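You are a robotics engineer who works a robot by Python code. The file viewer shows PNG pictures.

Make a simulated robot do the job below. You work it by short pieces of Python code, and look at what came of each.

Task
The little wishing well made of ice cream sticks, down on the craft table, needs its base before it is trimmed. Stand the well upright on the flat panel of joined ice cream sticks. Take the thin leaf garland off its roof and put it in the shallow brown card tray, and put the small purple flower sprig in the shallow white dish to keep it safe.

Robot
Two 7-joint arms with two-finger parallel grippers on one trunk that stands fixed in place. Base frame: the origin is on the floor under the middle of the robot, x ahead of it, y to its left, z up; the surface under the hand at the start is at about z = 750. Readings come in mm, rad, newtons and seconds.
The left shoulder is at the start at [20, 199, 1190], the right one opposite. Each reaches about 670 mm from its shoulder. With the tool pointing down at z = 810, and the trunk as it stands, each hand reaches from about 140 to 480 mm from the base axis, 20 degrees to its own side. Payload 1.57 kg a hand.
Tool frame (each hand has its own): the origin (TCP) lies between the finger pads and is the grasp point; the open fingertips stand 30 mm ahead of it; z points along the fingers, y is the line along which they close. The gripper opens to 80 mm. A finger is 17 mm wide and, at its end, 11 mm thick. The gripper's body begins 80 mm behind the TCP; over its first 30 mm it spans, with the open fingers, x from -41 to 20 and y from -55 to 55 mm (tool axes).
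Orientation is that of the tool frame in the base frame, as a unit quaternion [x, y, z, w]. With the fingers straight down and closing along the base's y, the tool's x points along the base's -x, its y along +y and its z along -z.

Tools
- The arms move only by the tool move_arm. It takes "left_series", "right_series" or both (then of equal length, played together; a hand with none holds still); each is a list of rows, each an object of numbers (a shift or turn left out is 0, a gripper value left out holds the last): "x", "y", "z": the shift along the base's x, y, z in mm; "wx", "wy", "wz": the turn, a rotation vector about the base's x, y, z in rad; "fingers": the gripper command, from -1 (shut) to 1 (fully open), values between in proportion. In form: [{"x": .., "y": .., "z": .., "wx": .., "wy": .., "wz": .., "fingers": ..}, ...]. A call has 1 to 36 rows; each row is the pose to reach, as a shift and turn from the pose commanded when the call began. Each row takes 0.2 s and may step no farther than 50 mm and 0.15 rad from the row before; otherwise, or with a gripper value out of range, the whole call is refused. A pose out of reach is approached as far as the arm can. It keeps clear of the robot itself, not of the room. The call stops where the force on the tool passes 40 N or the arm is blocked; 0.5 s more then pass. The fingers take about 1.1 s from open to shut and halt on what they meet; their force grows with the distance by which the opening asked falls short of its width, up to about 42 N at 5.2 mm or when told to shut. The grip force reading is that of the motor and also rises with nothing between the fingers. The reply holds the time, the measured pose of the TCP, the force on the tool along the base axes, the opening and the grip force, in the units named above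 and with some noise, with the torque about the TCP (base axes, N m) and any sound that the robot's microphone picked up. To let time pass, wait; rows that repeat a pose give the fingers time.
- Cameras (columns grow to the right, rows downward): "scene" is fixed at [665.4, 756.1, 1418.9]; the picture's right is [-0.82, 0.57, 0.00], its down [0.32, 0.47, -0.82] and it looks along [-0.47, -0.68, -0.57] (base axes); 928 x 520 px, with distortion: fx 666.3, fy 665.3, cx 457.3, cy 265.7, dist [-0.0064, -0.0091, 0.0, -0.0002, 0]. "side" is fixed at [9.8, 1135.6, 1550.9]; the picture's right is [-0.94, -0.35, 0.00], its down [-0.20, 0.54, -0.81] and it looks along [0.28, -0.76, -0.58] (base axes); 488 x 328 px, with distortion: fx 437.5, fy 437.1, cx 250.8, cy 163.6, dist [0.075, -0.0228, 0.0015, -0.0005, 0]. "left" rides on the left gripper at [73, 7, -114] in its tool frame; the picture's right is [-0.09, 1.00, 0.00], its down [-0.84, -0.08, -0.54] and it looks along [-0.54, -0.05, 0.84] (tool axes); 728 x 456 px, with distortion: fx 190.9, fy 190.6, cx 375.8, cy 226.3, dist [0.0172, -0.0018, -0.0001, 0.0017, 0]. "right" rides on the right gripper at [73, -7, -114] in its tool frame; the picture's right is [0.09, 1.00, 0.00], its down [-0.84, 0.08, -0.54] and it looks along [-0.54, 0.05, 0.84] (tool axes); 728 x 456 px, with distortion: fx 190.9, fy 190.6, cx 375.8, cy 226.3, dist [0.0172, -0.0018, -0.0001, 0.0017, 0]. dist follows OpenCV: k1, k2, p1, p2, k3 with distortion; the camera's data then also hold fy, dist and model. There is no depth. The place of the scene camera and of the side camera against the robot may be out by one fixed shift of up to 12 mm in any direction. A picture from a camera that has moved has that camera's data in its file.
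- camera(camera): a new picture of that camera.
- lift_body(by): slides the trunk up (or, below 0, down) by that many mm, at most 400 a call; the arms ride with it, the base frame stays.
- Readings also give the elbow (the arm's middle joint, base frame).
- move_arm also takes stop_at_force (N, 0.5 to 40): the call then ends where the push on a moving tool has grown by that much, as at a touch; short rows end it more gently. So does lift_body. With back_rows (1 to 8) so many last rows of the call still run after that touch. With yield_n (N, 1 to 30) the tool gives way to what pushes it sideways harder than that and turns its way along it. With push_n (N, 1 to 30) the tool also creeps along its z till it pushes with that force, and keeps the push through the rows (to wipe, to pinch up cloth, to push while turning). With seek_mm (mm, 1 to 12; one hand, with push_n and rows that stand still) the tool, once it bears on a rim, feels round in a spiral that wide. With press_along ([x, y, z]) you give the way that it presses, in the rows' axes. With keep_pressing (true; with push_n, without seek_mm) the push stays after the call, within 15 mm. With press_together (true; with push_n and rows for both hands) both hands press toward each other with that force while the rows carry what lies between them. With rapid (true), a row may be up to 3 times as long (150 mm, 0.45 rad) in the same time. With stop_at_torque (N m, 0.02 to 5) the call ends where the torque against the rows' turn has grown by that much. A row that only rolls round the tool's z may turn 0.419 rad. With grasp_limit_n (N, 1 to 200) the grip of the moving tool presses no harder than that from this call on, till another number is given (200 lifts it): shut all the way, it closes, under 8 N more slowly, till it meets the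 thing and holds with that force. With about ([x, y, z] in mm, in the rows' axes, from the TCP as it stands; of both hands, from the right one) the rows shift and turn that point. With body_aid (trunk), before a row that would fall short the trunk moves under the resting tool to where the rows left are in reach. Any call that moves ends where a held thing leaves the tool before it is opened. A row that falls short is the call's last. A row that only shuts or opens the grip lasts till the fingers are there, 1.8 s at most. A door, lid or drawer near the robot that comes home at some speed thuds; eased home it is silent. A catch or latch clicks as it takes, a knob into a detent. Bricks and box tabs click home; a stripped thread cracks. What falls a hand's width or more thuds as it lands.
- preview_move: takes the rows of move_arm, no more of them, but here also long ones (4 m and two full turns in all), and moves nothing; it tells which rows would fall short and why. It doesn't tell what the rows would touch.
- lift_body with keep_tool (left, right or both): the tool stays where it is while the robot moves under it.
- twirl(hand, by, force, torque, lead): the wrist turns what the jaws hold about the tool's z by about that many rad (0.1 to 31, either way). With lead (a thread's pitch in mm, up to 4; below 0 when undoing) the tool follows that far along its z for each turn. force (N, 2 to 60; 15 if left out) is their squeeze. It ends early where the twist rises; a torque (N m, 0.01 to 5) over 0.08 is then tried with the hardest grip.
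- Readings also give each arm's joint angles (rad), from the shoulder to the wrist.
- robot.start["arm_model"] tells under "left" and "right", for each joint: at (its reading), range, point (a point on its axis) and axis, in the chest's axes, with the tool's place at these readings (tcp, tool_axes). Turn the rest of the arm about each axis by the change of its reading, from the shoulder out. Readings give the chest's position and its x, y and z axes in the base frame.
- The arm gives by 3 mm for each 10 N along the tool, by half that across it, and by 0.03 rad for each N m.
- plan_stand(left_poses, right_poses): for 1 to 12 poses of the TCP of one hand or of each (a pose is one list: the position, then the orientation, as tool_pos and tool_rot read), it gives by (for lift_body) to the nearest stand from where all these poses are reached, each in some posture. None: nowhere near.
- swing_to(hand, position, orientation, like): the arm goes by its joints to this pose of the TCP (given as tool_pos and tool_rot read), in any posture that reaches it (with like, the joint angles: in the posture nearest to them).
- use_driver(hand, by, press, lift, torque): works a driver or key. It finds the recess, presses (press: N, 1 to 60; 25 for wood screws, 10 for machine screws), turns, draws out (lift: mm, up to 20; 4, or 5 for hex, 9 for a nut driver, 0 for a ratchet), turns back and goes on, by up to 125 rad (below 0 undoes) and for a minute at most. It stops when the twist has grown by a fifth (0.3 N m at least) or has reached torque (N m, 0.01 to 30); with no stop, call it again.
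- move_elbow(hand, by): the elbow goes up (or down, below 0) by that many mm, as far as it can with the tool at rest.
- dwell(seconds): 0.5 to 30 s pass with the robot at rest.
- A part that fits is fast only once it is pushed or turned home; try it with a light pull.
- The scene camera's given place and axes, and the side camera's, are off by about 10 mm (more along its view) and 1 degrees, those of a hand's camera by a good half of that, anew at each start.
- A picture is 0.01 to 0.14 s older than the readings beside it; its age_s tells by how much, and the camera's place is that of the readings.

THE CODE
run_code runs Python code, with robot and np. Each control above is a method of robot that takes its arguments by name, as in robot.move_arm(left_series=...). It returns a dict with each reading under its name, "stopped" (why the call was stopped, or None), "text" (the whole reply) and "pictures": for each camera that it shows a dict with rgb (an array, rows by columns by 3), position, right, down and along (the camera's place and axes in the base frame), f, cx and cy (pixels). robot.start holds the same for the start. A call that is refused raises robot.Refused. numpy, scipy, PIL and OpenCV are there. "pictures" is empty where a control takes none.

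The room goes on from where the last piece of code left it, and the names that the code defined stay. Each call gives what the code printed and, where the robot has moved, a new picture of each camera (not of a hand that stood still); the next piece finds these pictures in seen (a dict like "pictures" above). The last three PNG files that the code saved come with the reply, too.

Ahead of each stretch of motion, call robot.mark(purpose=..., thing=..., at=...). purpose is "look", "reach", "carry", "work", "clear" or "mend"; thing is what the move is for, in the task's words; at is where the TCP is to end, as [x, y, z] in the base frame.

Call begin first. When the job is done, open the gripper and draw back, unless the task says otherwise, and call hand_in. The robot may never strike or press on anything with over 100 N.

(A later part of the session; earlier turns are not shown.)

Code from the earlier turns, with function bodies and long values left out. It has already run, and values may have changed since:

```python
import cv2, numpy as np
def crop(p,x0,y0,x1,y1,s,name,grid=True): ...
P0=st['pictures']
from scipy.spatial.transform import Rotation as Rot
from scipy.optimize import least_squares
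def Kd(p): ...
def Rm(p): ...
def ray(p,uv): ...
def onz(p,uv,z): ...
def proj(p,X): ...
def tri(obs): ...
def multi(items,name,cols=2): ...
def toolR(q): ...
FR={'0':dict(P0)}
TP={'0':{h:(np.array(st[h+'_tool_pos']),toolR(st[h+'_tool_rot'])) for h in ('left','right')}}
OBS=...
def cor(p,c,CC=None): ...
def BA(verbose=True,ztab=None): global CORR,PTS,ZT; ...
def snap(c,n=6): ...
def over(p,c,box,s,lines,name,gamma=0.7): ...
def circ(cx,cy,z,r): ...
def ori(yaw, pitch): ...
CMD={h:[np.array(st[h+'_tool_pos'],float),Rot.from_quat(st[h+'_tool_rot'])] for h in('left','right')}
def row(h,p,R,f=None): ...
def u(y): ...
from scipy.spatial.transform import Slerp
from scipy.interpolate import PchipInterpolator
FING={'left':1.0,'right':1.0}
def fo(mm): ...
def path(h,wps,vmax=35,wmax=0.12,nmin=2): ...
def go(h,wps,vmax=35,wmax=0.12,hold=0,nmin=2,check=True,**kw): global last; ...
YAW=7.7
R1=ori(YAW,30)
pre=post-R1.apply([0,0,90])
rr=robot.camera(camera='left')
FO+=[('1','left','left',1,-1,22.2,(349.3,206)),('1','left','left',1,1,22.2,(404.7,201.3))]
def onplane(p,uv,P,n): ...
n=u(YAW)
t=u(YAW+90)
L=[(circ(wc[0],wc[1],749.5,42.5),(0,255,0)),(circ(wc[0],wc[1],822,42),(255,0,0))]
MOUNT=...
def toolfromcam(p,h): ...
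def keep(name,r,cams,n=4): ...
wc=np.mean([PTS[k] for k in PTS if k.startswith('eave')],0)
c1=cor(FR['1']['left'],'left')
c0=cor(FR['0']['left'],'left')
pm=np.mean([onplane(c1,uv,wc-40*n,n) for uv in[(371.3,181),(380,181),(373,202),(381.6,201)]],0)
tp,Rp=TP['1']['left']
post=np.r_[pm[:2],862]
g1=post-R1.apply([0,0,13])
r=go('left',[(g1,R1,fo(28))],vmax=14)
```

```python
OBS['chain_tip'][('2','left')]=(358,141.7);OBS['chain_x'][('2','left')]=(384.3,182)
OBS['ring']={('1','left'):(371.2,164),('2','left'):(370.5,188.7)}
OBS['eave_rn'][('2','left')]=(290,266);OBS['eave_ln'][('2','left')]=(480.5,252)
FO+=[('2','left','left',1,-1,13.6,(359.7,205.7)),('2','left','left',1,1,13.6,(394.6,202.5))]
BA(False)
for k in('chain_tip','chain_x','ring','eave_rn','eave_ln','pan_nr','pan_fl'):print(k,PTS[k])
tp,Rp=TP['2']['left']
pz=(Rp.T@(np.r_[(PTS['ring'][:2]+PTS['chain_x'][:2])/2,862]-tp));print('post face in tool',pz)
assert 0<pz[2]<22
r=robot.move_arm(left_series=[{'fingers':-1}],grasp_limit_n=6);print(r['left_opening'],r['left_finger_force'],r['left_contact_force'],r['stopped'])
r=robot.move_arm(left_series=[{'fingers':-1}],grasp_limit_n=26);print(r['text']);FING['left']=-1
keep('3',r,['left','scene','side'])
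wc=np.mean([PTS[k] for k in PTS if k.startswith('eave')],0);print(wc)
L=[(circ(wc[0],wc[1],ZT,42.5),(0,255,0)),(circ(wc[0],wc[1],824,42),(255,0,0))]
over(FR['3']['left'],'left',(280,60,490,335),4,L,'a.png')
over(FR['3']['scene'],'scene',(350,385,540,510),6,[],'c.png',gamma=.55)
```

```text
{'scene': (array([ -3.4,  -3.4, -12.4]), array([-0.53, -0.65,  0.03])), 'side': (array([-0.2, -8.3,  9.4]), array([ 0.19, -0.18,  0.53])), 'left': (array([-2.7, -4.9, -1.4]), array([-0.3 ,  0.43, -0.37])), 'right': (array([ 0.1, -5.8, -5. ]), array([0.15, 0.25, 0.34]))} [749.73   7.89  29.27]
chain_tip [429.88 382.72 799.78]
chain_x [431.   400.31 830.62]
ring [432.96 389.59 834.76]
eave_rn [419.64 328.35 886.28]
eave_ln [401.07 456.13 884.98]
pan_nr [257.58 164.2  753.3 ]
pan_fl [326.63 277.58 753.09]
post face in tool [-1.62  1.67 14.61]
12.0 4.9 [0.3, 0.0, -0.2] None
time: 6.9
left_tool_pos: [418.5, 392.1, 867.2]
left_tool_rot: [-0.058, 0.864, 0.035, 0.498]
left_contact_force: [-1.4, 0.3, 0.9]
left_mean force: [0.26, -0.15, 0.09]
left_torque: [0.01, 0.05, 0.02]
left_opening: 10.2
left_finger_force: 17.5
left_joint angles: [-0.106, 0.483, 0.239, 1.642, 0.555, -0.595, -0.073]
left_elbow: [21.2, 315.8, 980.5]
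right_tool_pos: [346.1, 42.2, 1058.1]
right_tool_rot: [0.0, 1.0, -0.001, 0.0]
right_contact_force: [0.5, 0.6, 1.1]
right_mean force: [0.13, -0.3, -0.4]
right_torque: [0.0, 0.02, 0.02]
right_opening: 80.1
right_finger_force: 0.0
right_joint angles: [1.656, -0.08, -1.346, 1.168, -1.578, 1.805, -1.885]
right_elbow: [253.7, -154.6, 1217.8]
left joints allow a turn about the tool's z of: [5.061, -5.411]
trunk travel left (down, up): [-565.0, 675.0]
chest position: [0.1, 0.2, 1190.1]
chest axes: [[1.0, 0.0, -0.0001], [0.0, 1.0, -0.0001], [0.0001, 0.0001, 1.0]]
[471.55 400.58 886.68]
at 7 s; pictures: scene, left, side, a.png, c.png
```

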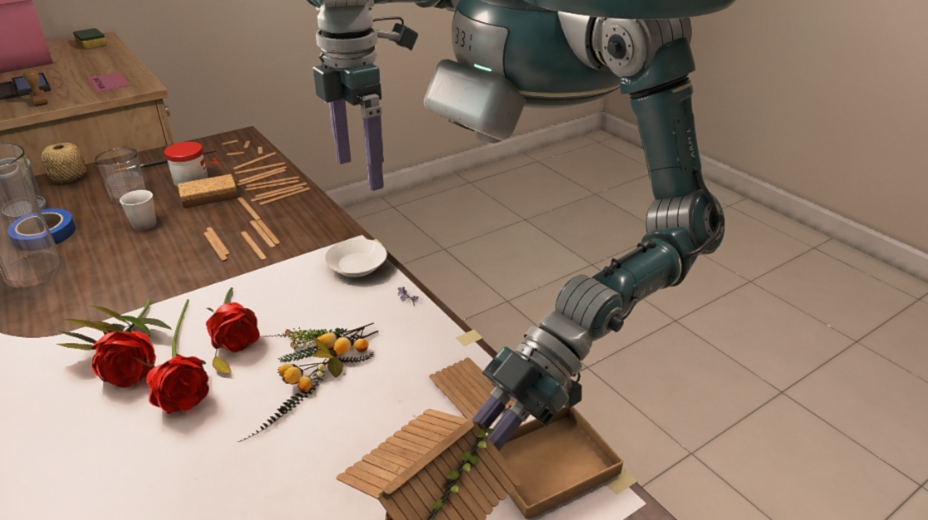

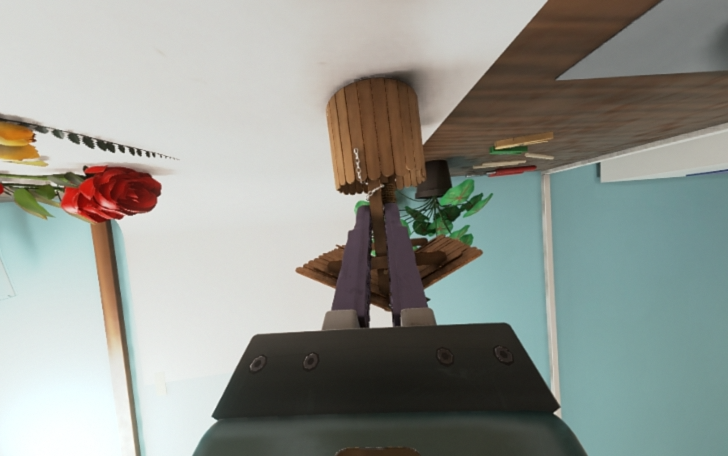

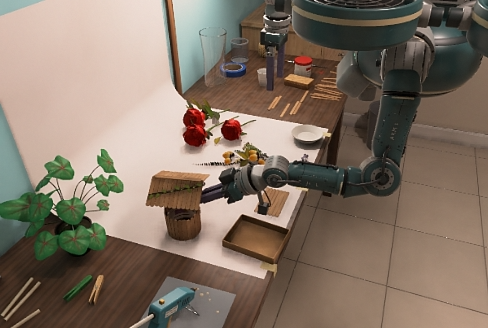

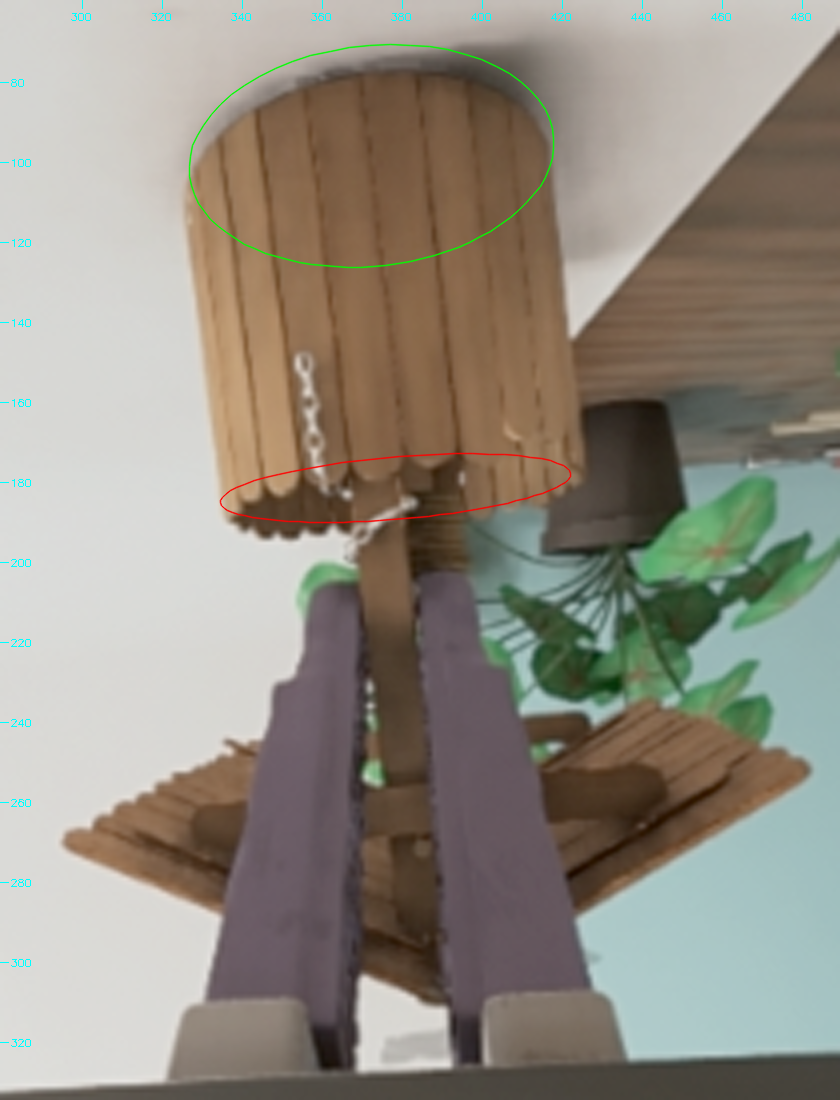

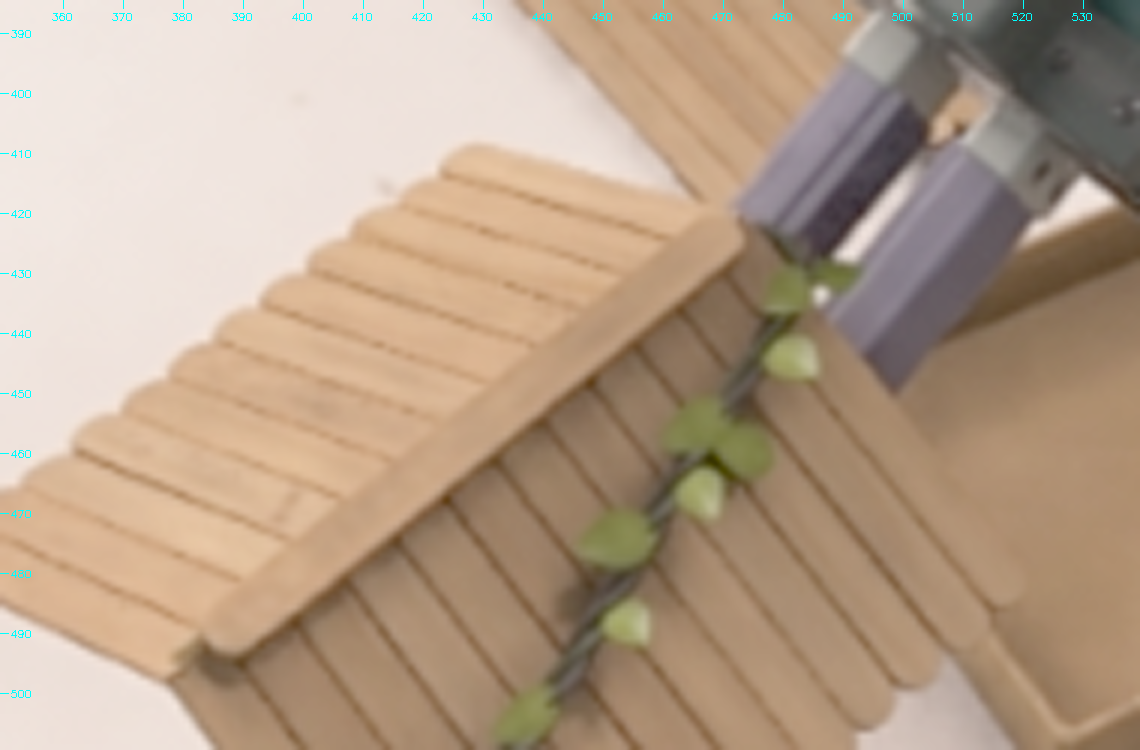

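```python
keep('4',r,['left','scene','side','right'])
print(np.abs(FR['4']['scene']['rgb'][400:520,330:520].astype(int)-FR['3']['scene']['rgb'][400:520,330:520]).max())
over(FR['4']['left'],'left',(280,130,490,325),6,[],'a.png')
over(FR['4']['scene'],'scene',(325,385,540,520),6,[],'b.png',gamma=.55)
multi([(FR['4']['side'],135,160,225,250,8),(FR['4']['right'],480,185,630,305,5)],'c.png')
```

```text
2
at 7 s; pictures: a.png, b.png, c.png
```

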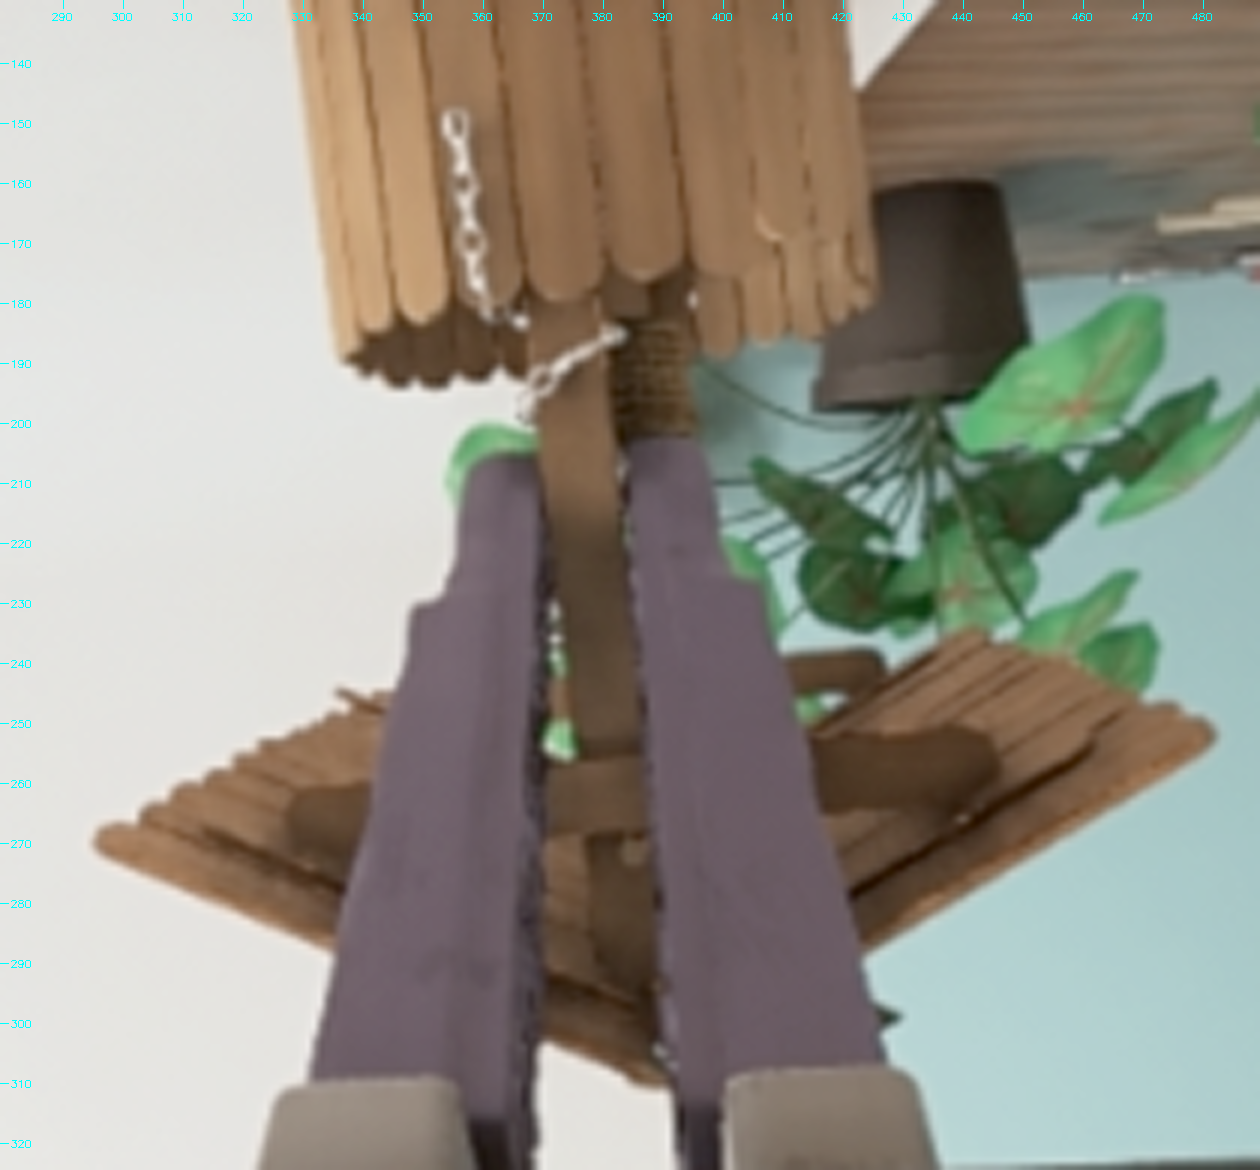

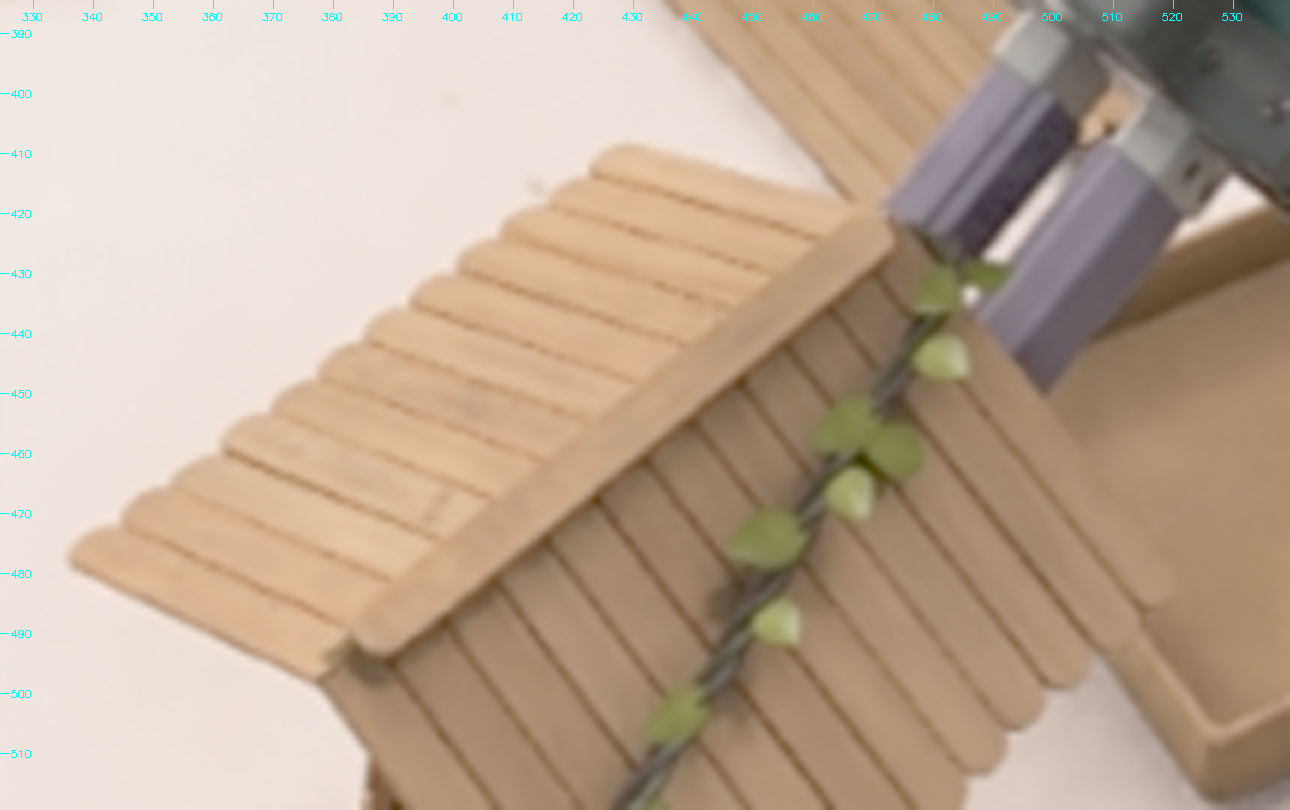

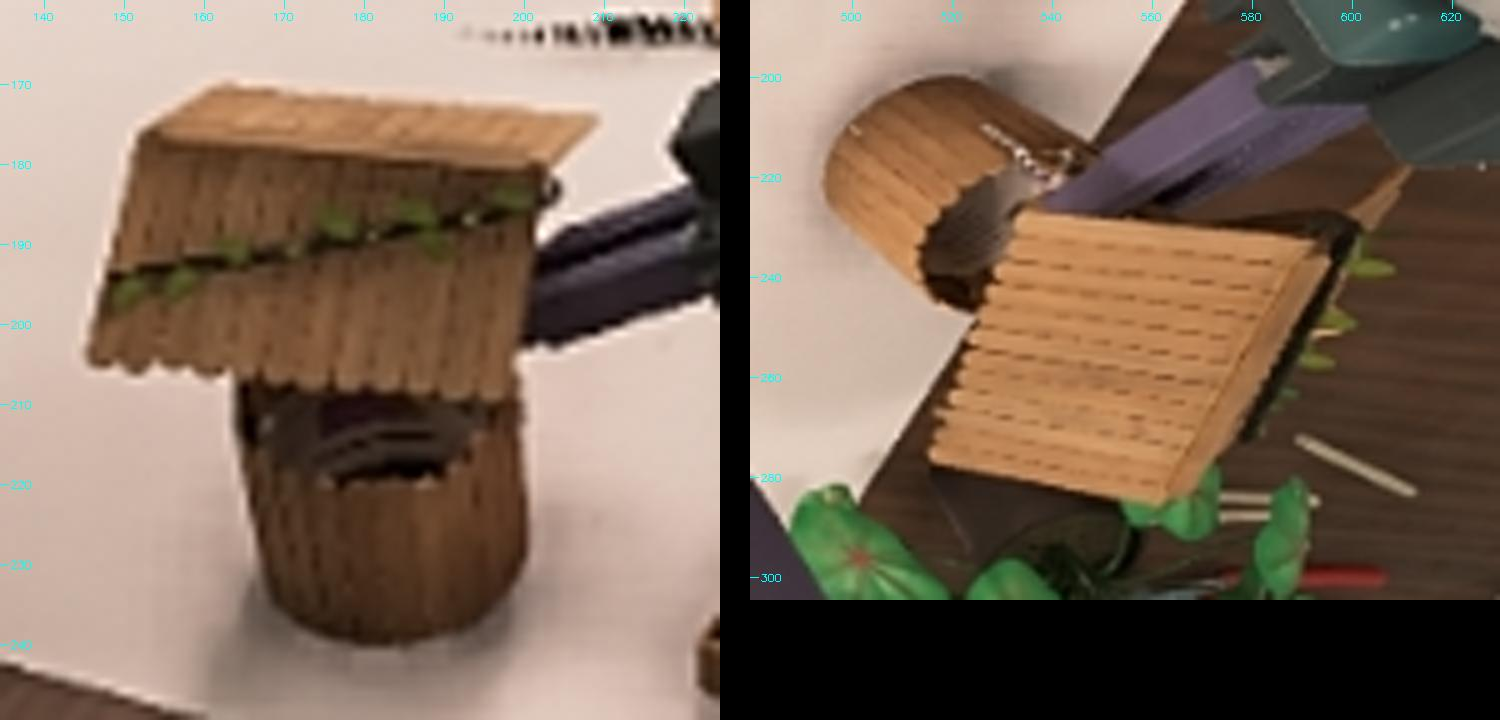

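```python
def fitpose(obs,c0,x0=np.zeros(6)):
    # obs: (name, frame, cam, uv, refkey)
    def res(x):
        R=Rot.from_rotvec(x[3:]);o=[]
        for nm,f,c,uv,ref in obs:
            X=R.apply(PTS[nm]-c0)+c0+x[:3]
            b=proj(cor(FR[ref[0]][ref[1]],ref[1]),PTS[nm])[0]-OBS[nm][ref] if ref else 0
            o+=list(proj(cor(FR[f][c],c),X)[0]-uv-b)
        return np.array(o)
    s=least_squares(res,x0,loss='soft_l1');print(res(s.x).round(1));return s.x
wb=np.r_[wc[:2],ZT]
o4=[(k,'4','scene',v,('0','scene')) for k,v in dict(eave_rn=(426.5,407.7),eave_rf=(335.3,477.5),eave_ln=(521.5,483),ridge_f=(378,498)).items()]
o4+=[(k,'4','left',v,('2','left')) for k,v in dict(chain_tip=(355.3,147.7),ring=(370,193),chain_x=(383,185),eave_rn=(295,270),eave_ln=(482.5,252)).items()]
o4+=[(k,'4','right',v,('0','right')) for k,v in dict(eave_rn=(533,226),eave_rf=(515.5,277),chain_tip=(526.3,209.5),ridge_f=(562.5,285)).items()]
o4+=[(k,'4','side',v,('0','side')) for k,v in dict(eave_lf=(145,204.5),eave_ln=(198,210),eave_rn=(209.5,174),eave_rf=(162,170)).items()]
x4=fitpose(o4,wb);print(x4[:3],np.degrees(x4[3:]));R4=Rot.from_rotvec(x4[3:]);print('up',R4.apply([0,0,1])*57.3)
print('roll about ridge',np.degrees(x4[3:]@u(YAW+3)),'pitch',np.degrees(x4[3:]@u(YAW+93)))
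print('post moved to',R4.apply(post-wb)+wb+x4[:3],post)
```

```text
[ 0.3 -0.4  0.1 -0.3  0.1 -0.9 -0.7 -0.4  0.3 -0.2  0.1 -0.6  0.3  0.1
  0.7  0.2 -0.3 -0.3 -0.3  1.2  0.2 -0.4 -0.4 -0.3 -0.3  0.7  0.3  0.7
  0.9  0.7  0.  -0.1 -1.1 -0.1]
[ 1.68 -1.03  2.25] [-2.5  -0.59  4.72]
up [-0.69  2.47 57.24]
roll about ridge -2.5665608149523043 pitch -0.11113412376765243
post moved to [432.6  393.7  864.12] [431.52 393.16 862.  ]
at 7 s; pictures: none, as the robot has not moved
```

```python
pc=np.mean([PTS[k] for k in PTS if k.startswith('pan_')],0);print(pc)
def rollR(yaw,deg): return Rot.from_rotvec(u(yaw)*np.radians(deg))
robot.mark(purpose='carry',thing='wishing well onto the panel of joined sticks',at=(np.r_[pc[:2],870]-54*u(-22)).tolist())
r=go('left',[(g1+[0,0,4],rollR(12.4,1.5)*R1,None),(g1+[0,-4,20],rollR(12.4,7)*R1,None)],vmax=3,wmax=0.02)
keep('5',r,['left','scene','side','right'])
over(FR['5']['left'],'left',(280,130,490,325),6,[],'a.png')
over(FR['5']['scene'],'scene',(310,370,540,520),6,[],'b.png',gamma=.55)
multi([(FR['5']['side'],135,150,225,250,8),(FR['5']['right'],480,185,630,315,5)],'c.png')
```

```text
[292.22 220.65 753.14]
10 rows; target [420.36 387.65 888.5 ]
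time: 9.5
left_tool_pos: [419.5, 386.1, 886.8]
left_tool_rot: [-0.03, 0.866, 0.085, 0.492]
left_contact_force: [-0.8, 0.8, -0.6]
left_torque: [-0.03, 0.02, -0.01]
left_opening: 9.9
left_finger_force: 25.0
left_joint angles: [-0.098, 0.442, 0.251, 1.761, 0.377, -0.71, -0.044]
left_elbow: [22.2, 304.9, 974.2]
left joints allow a turn about the tool's z of: [4.712, -2.618]
trunk travel left (down, up): [-565.0, 675.0]
chest position: [0.1, 0.2, 1190.2]
at 9 s; pictures: scene, left, side, a.png, b.png, c.png
```

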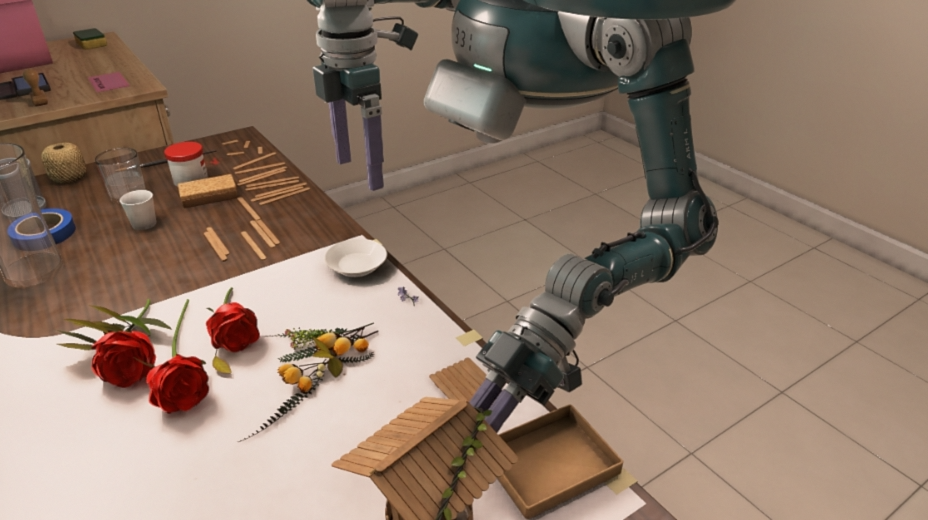

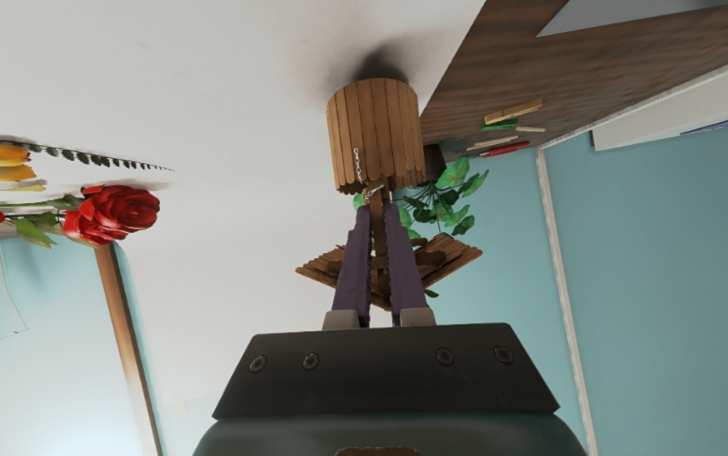

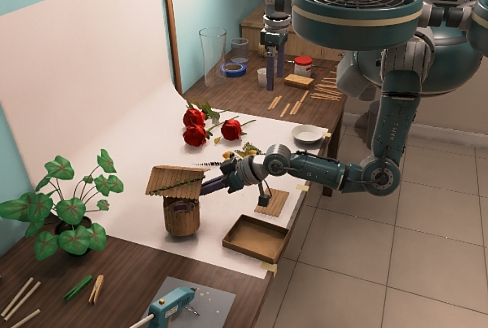

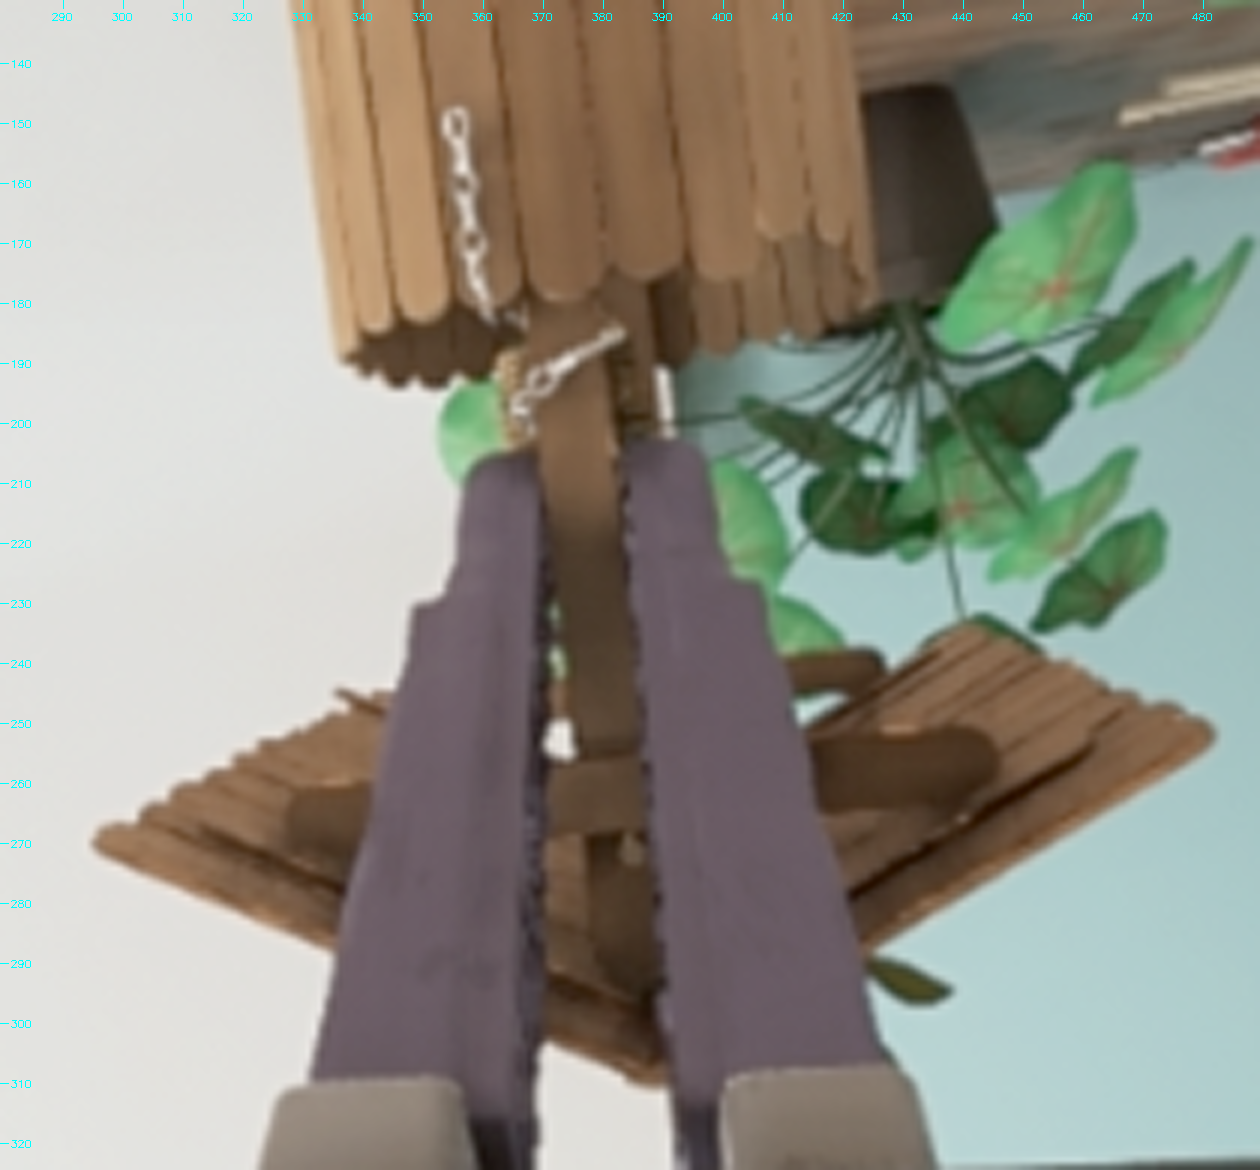

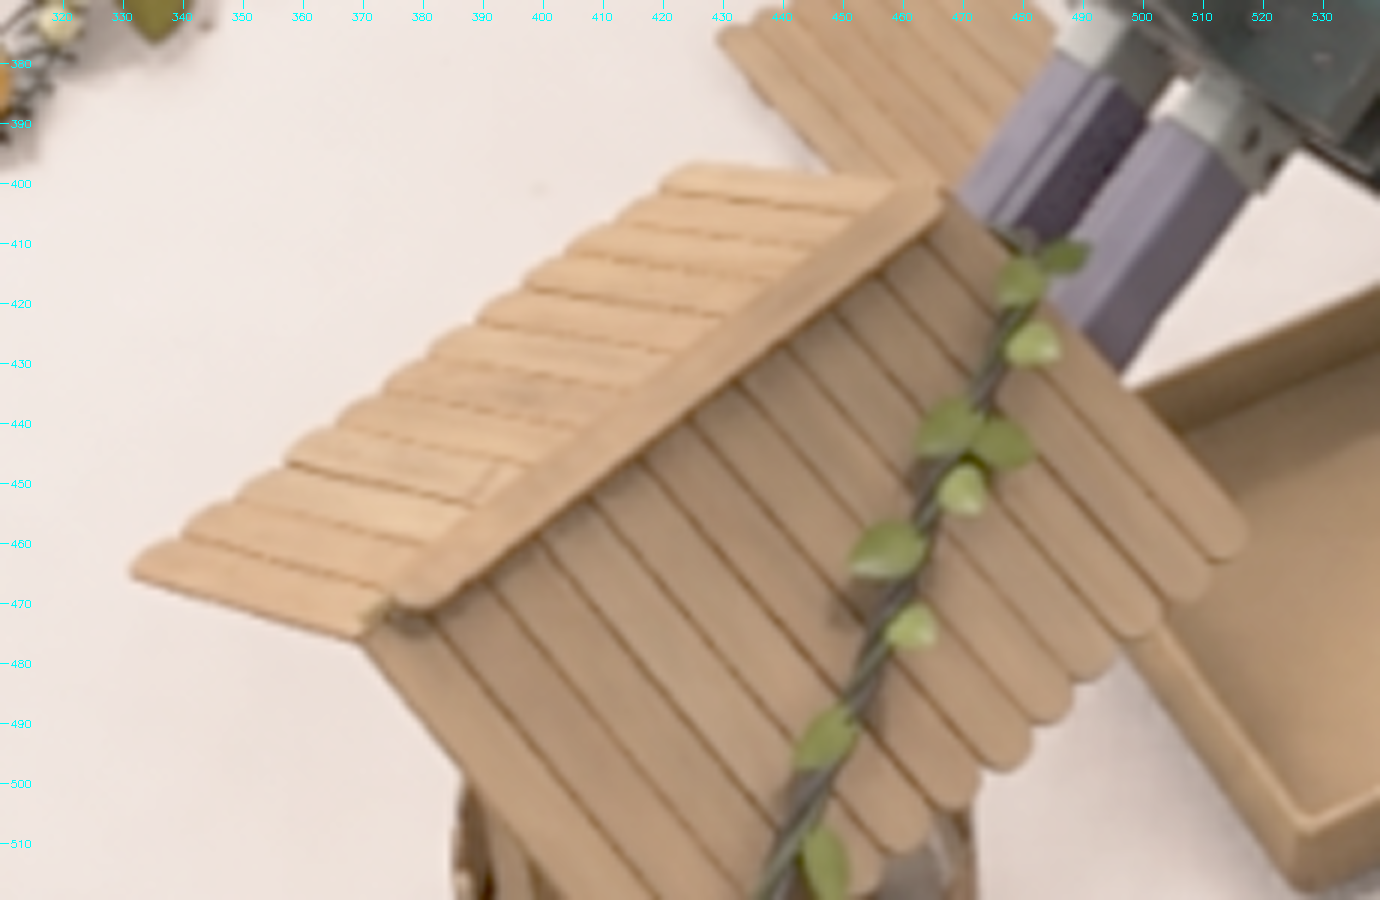

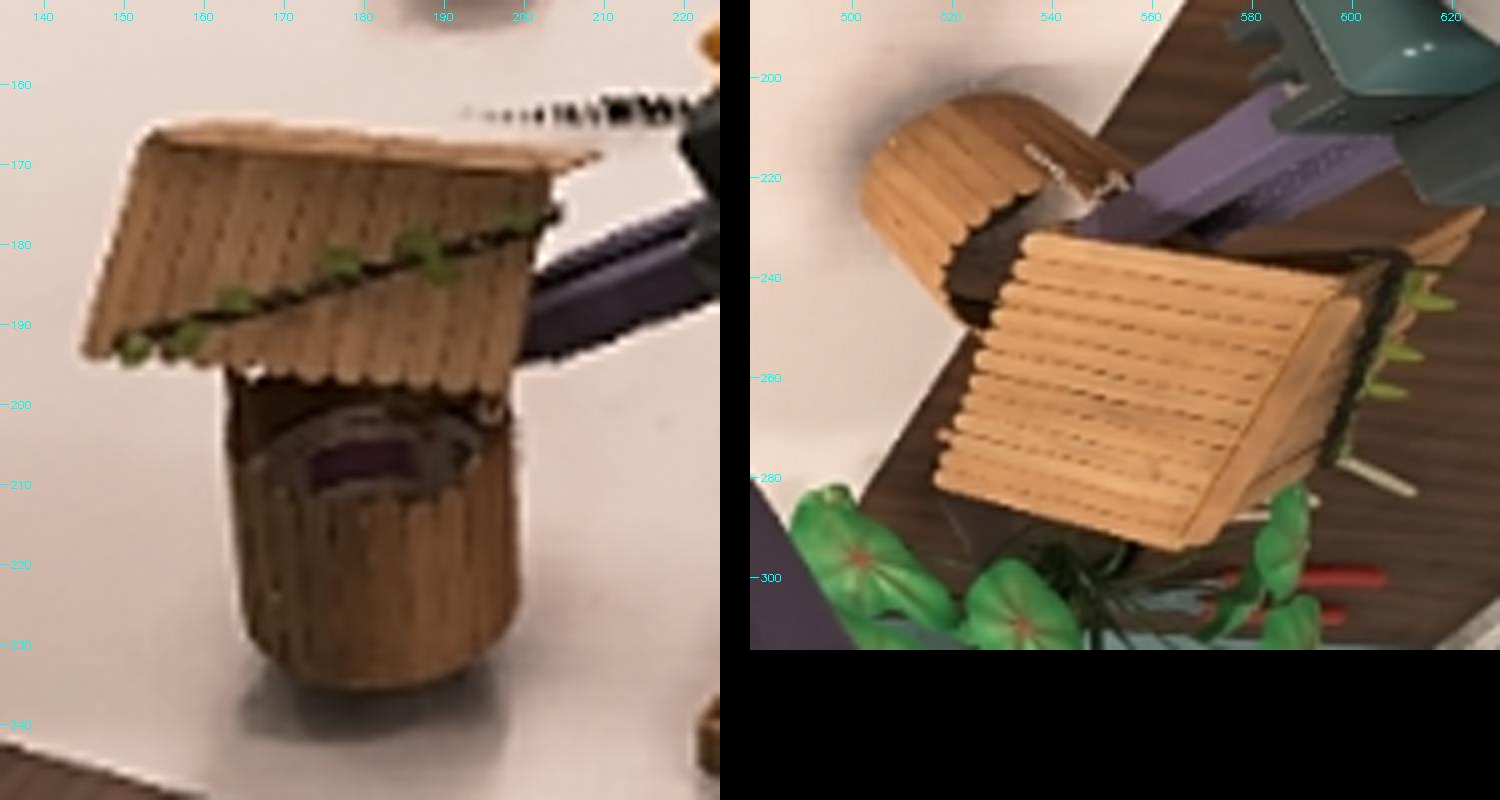

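```python
r=robot.dwell(seconds=0.7);print(r['time'],r['left_mean force'],r['left_opening'],r['left_finger_force'])
keep('6',r,['left','scene','side','right'])
def flow(a,b,pts,win=15):
    ga=cv2.cvtColor(a['rgb'],cv2.COLOR_RGB2GRAY);gb=cv2.cvtColor(b['rgb'],cv2.COLOR_RGB2GRAY)
    p=np.array(pts,np.float32).reshape(-1,1,2);q,s,e=cv2.calcOpticalFlowPyrLK(ga,gb,p,None,winSize=(win,win),maxLevel=1)
    return (q-p)[:,0]
print('garland',flow(FR['5']['scene'],FR['6']['scene'],[(481,426),(469,450),(458,461),(461,474),(447,492),(446,511)]))
print('roof',flow(FR['5']['scene'],FR['6']['scene'],[(335,463),(375,472),(424,399),(514,460)]))
print('left cam leaf',flow(FR['5']['left'],FR['6']['left'],[(434,294),(478,252),(299,269)],9))
over(FR['6']['scene'],'scene',(310,370,540,520),6,[],'b.png',gamma=.55)
```

```text
10.2 [-0.27, 0.03, -0.87] 9.9 25.0
garland [[-0.36 -0.13]
 [-0.32 -0.1 ]
 [-0.32 -0.2 ]
 [-0.35 -0.17]
 [-0.39 -0.2 ]
 [-0.34 -0.24]]
roof [[-0.17 -0.31]
 [-0.29 -0.33]
 [-0.33 -0.25]
 [-0.51 -0.25]]
left cam leaf [[-0.12 -0.06]
 [ 0.    0.01]
 [ 0.03 -0.01]]
at 10 s; pictures: scene, side, b.png
```

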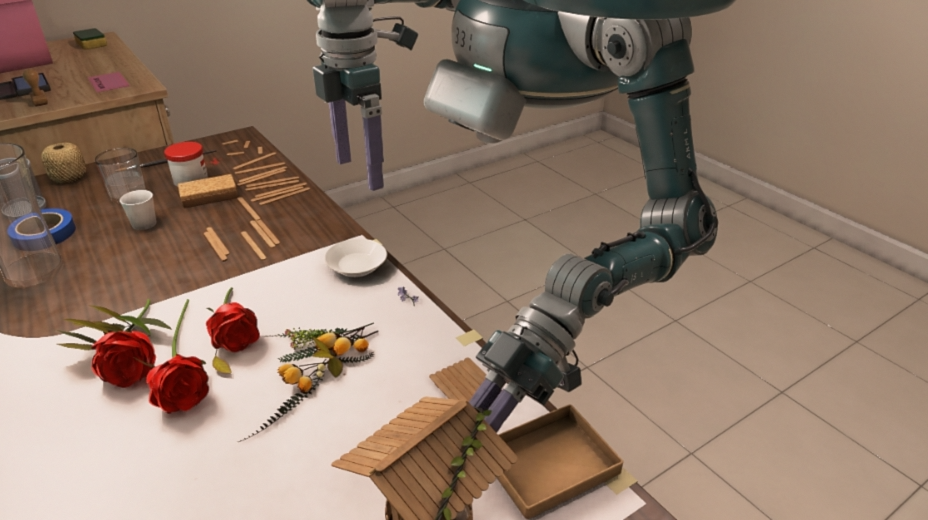

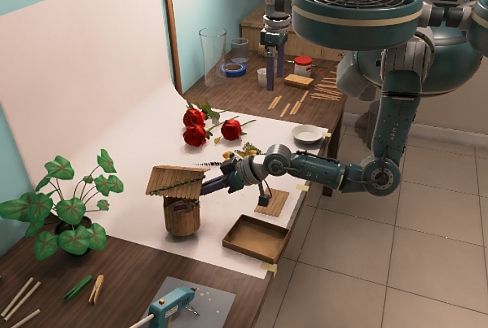

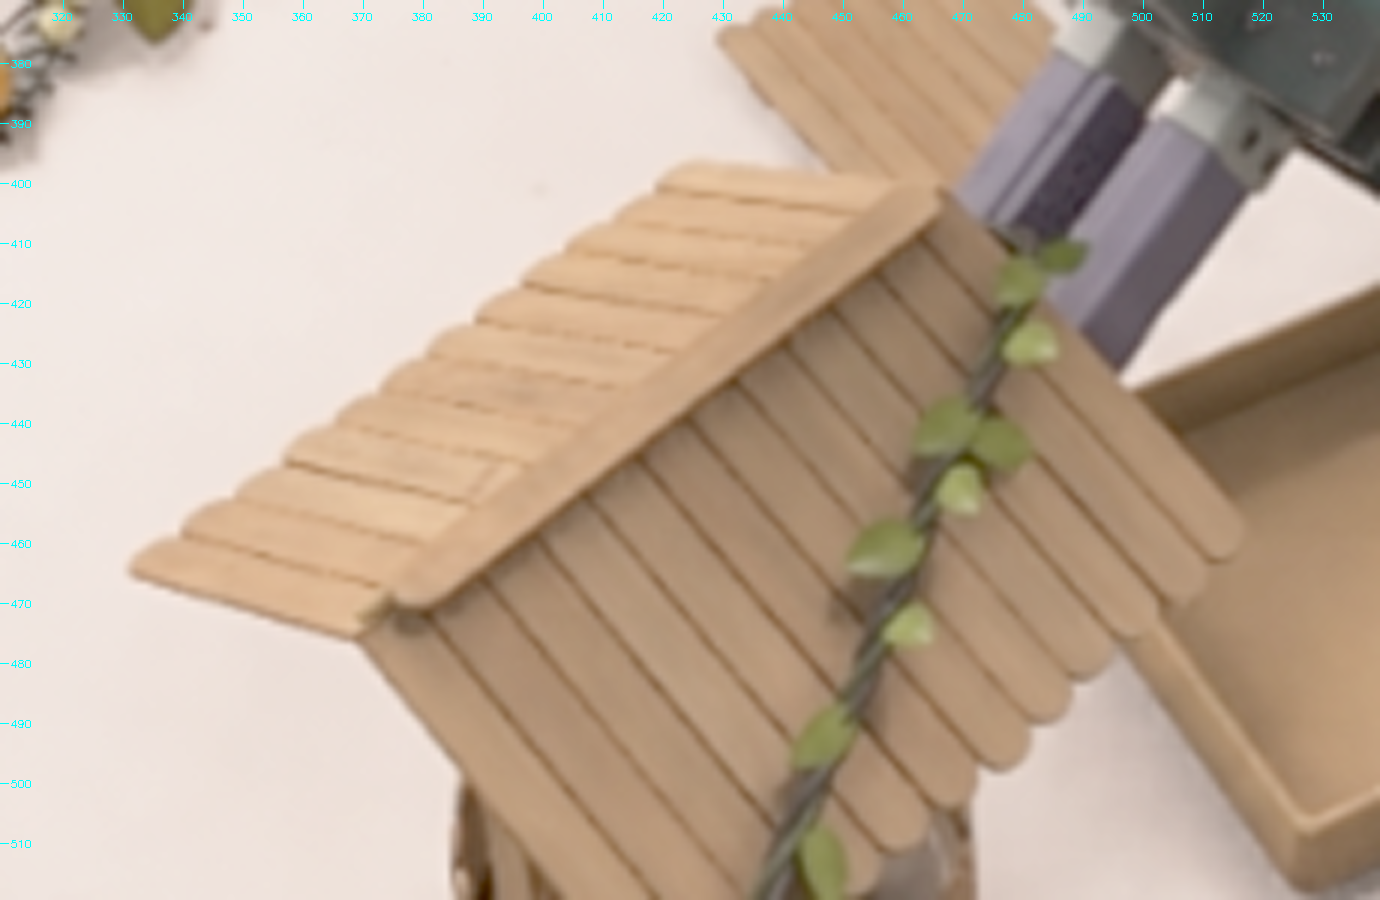

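```python
Rz=lambda d:Rot.from_euler('z',d,degrees=True)
Rw0=Rz(YAW);wb0=wb.copy()
WP={k:Rw0.inv().apply(PTS[k]-wb0) for k in PTS if k.split('_')[0] in('eave','ridge','chain','ring')}
print({k:v.round(1).tolist() for k,v in WP.items()})
t4,Rt4=TP['4']['left'];Rt4=Rot.from_matrix(Rt4)
Rtw=Rt4.inv()*R4*Rw0;ptw=Rt4.inv().apply(wb0+x4[:3]-t4)
def wellpose(f):
    t,R=TP[f]['left'];R=Rot.from_matrix(R);return t+R.apply(ptw),R*Rtw
def tool4well(p,yaw,roll,pitch=0):
    Rw=Rz(yaw)*Rot.from_euler('xy',[roll,pitch],degrees=True);R=Rw*Rtw.inv();return np.array(p,float)-R.apply(ptw),R
p6,R6=wellpose('6');print(p6,R6.as_euler('xyz',degrees=True))
def wlines(p,R):
    f=lambda X:R.apply(X)+p
    return [(f(circ(0,0,2,42.5)),(0,255,0)),(f(circ(0,0,74,42.5)),(255,0,0)),(f(np.array([WP[k] for k in('ridge_n','eave_rn','eave_rf','ridge_f','eave_lf','eave_ln','ridge_n','ridge_f')])),(0,0,255))]
YF=-19
W=[((452,365,790),5,10),((385,275,788),-9,10),((pc[0],pc[1],764),YF,4)]
wps=[(*tool4well(*w),None) for w in W]
rows,_=path('left',wps,14,0.04);print(len(rows),robot.preview_move(left_series=rows)['text'])
pf,Rf=tool4well((pc[0],pc[1],753),YF,0);print(pf)
print(robot.preview_move(left_series=[row('left',w[0],w[1]) for w in wps]+[row('left',pf,Rf),row('left',pf-Rf.apply([0,0,55]),Rf)])['text'])
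over(FR['6']['scene'],'scene',(310,370,540,520),5,wlines(p6,R6),'a.png',gamma=.55)
over(FR['6']['right'],'right',(480,185,630,315),6,wlines(p6,R6),'b.png')
over(FR['6']['left'],'left',(280,60,490,335),4,wlines(p6,R6),'c.png')
```

```text
{'eave_rn': [-61.1, -64.6, 136.6], 'eave_rf': [61.7, -65.2, 138.0], 'eave_ln': [-62.4, 64.5, 135.3], 'eave_lf': [61.8, 65.4, 138.0], 'ridge_n': [-65.3, -0.4, 169.2], 'ridge_f': [61.5, -1.6, 171.3], 'chain_tip': [-43.7, -12.1, 50.1], 'chain_x': [-40.2, 5.2, 80.9], 'ring': [-39.7, -5.7, 85.0]}
[471.64 408.88 772.54] [ 4.03 -0.48 12.57]
21 every row is in reach
[239.24 237.43 868.99]
every row is in reach
at 10 s; pictures: scene, side, a.png, b.png, c.png
```

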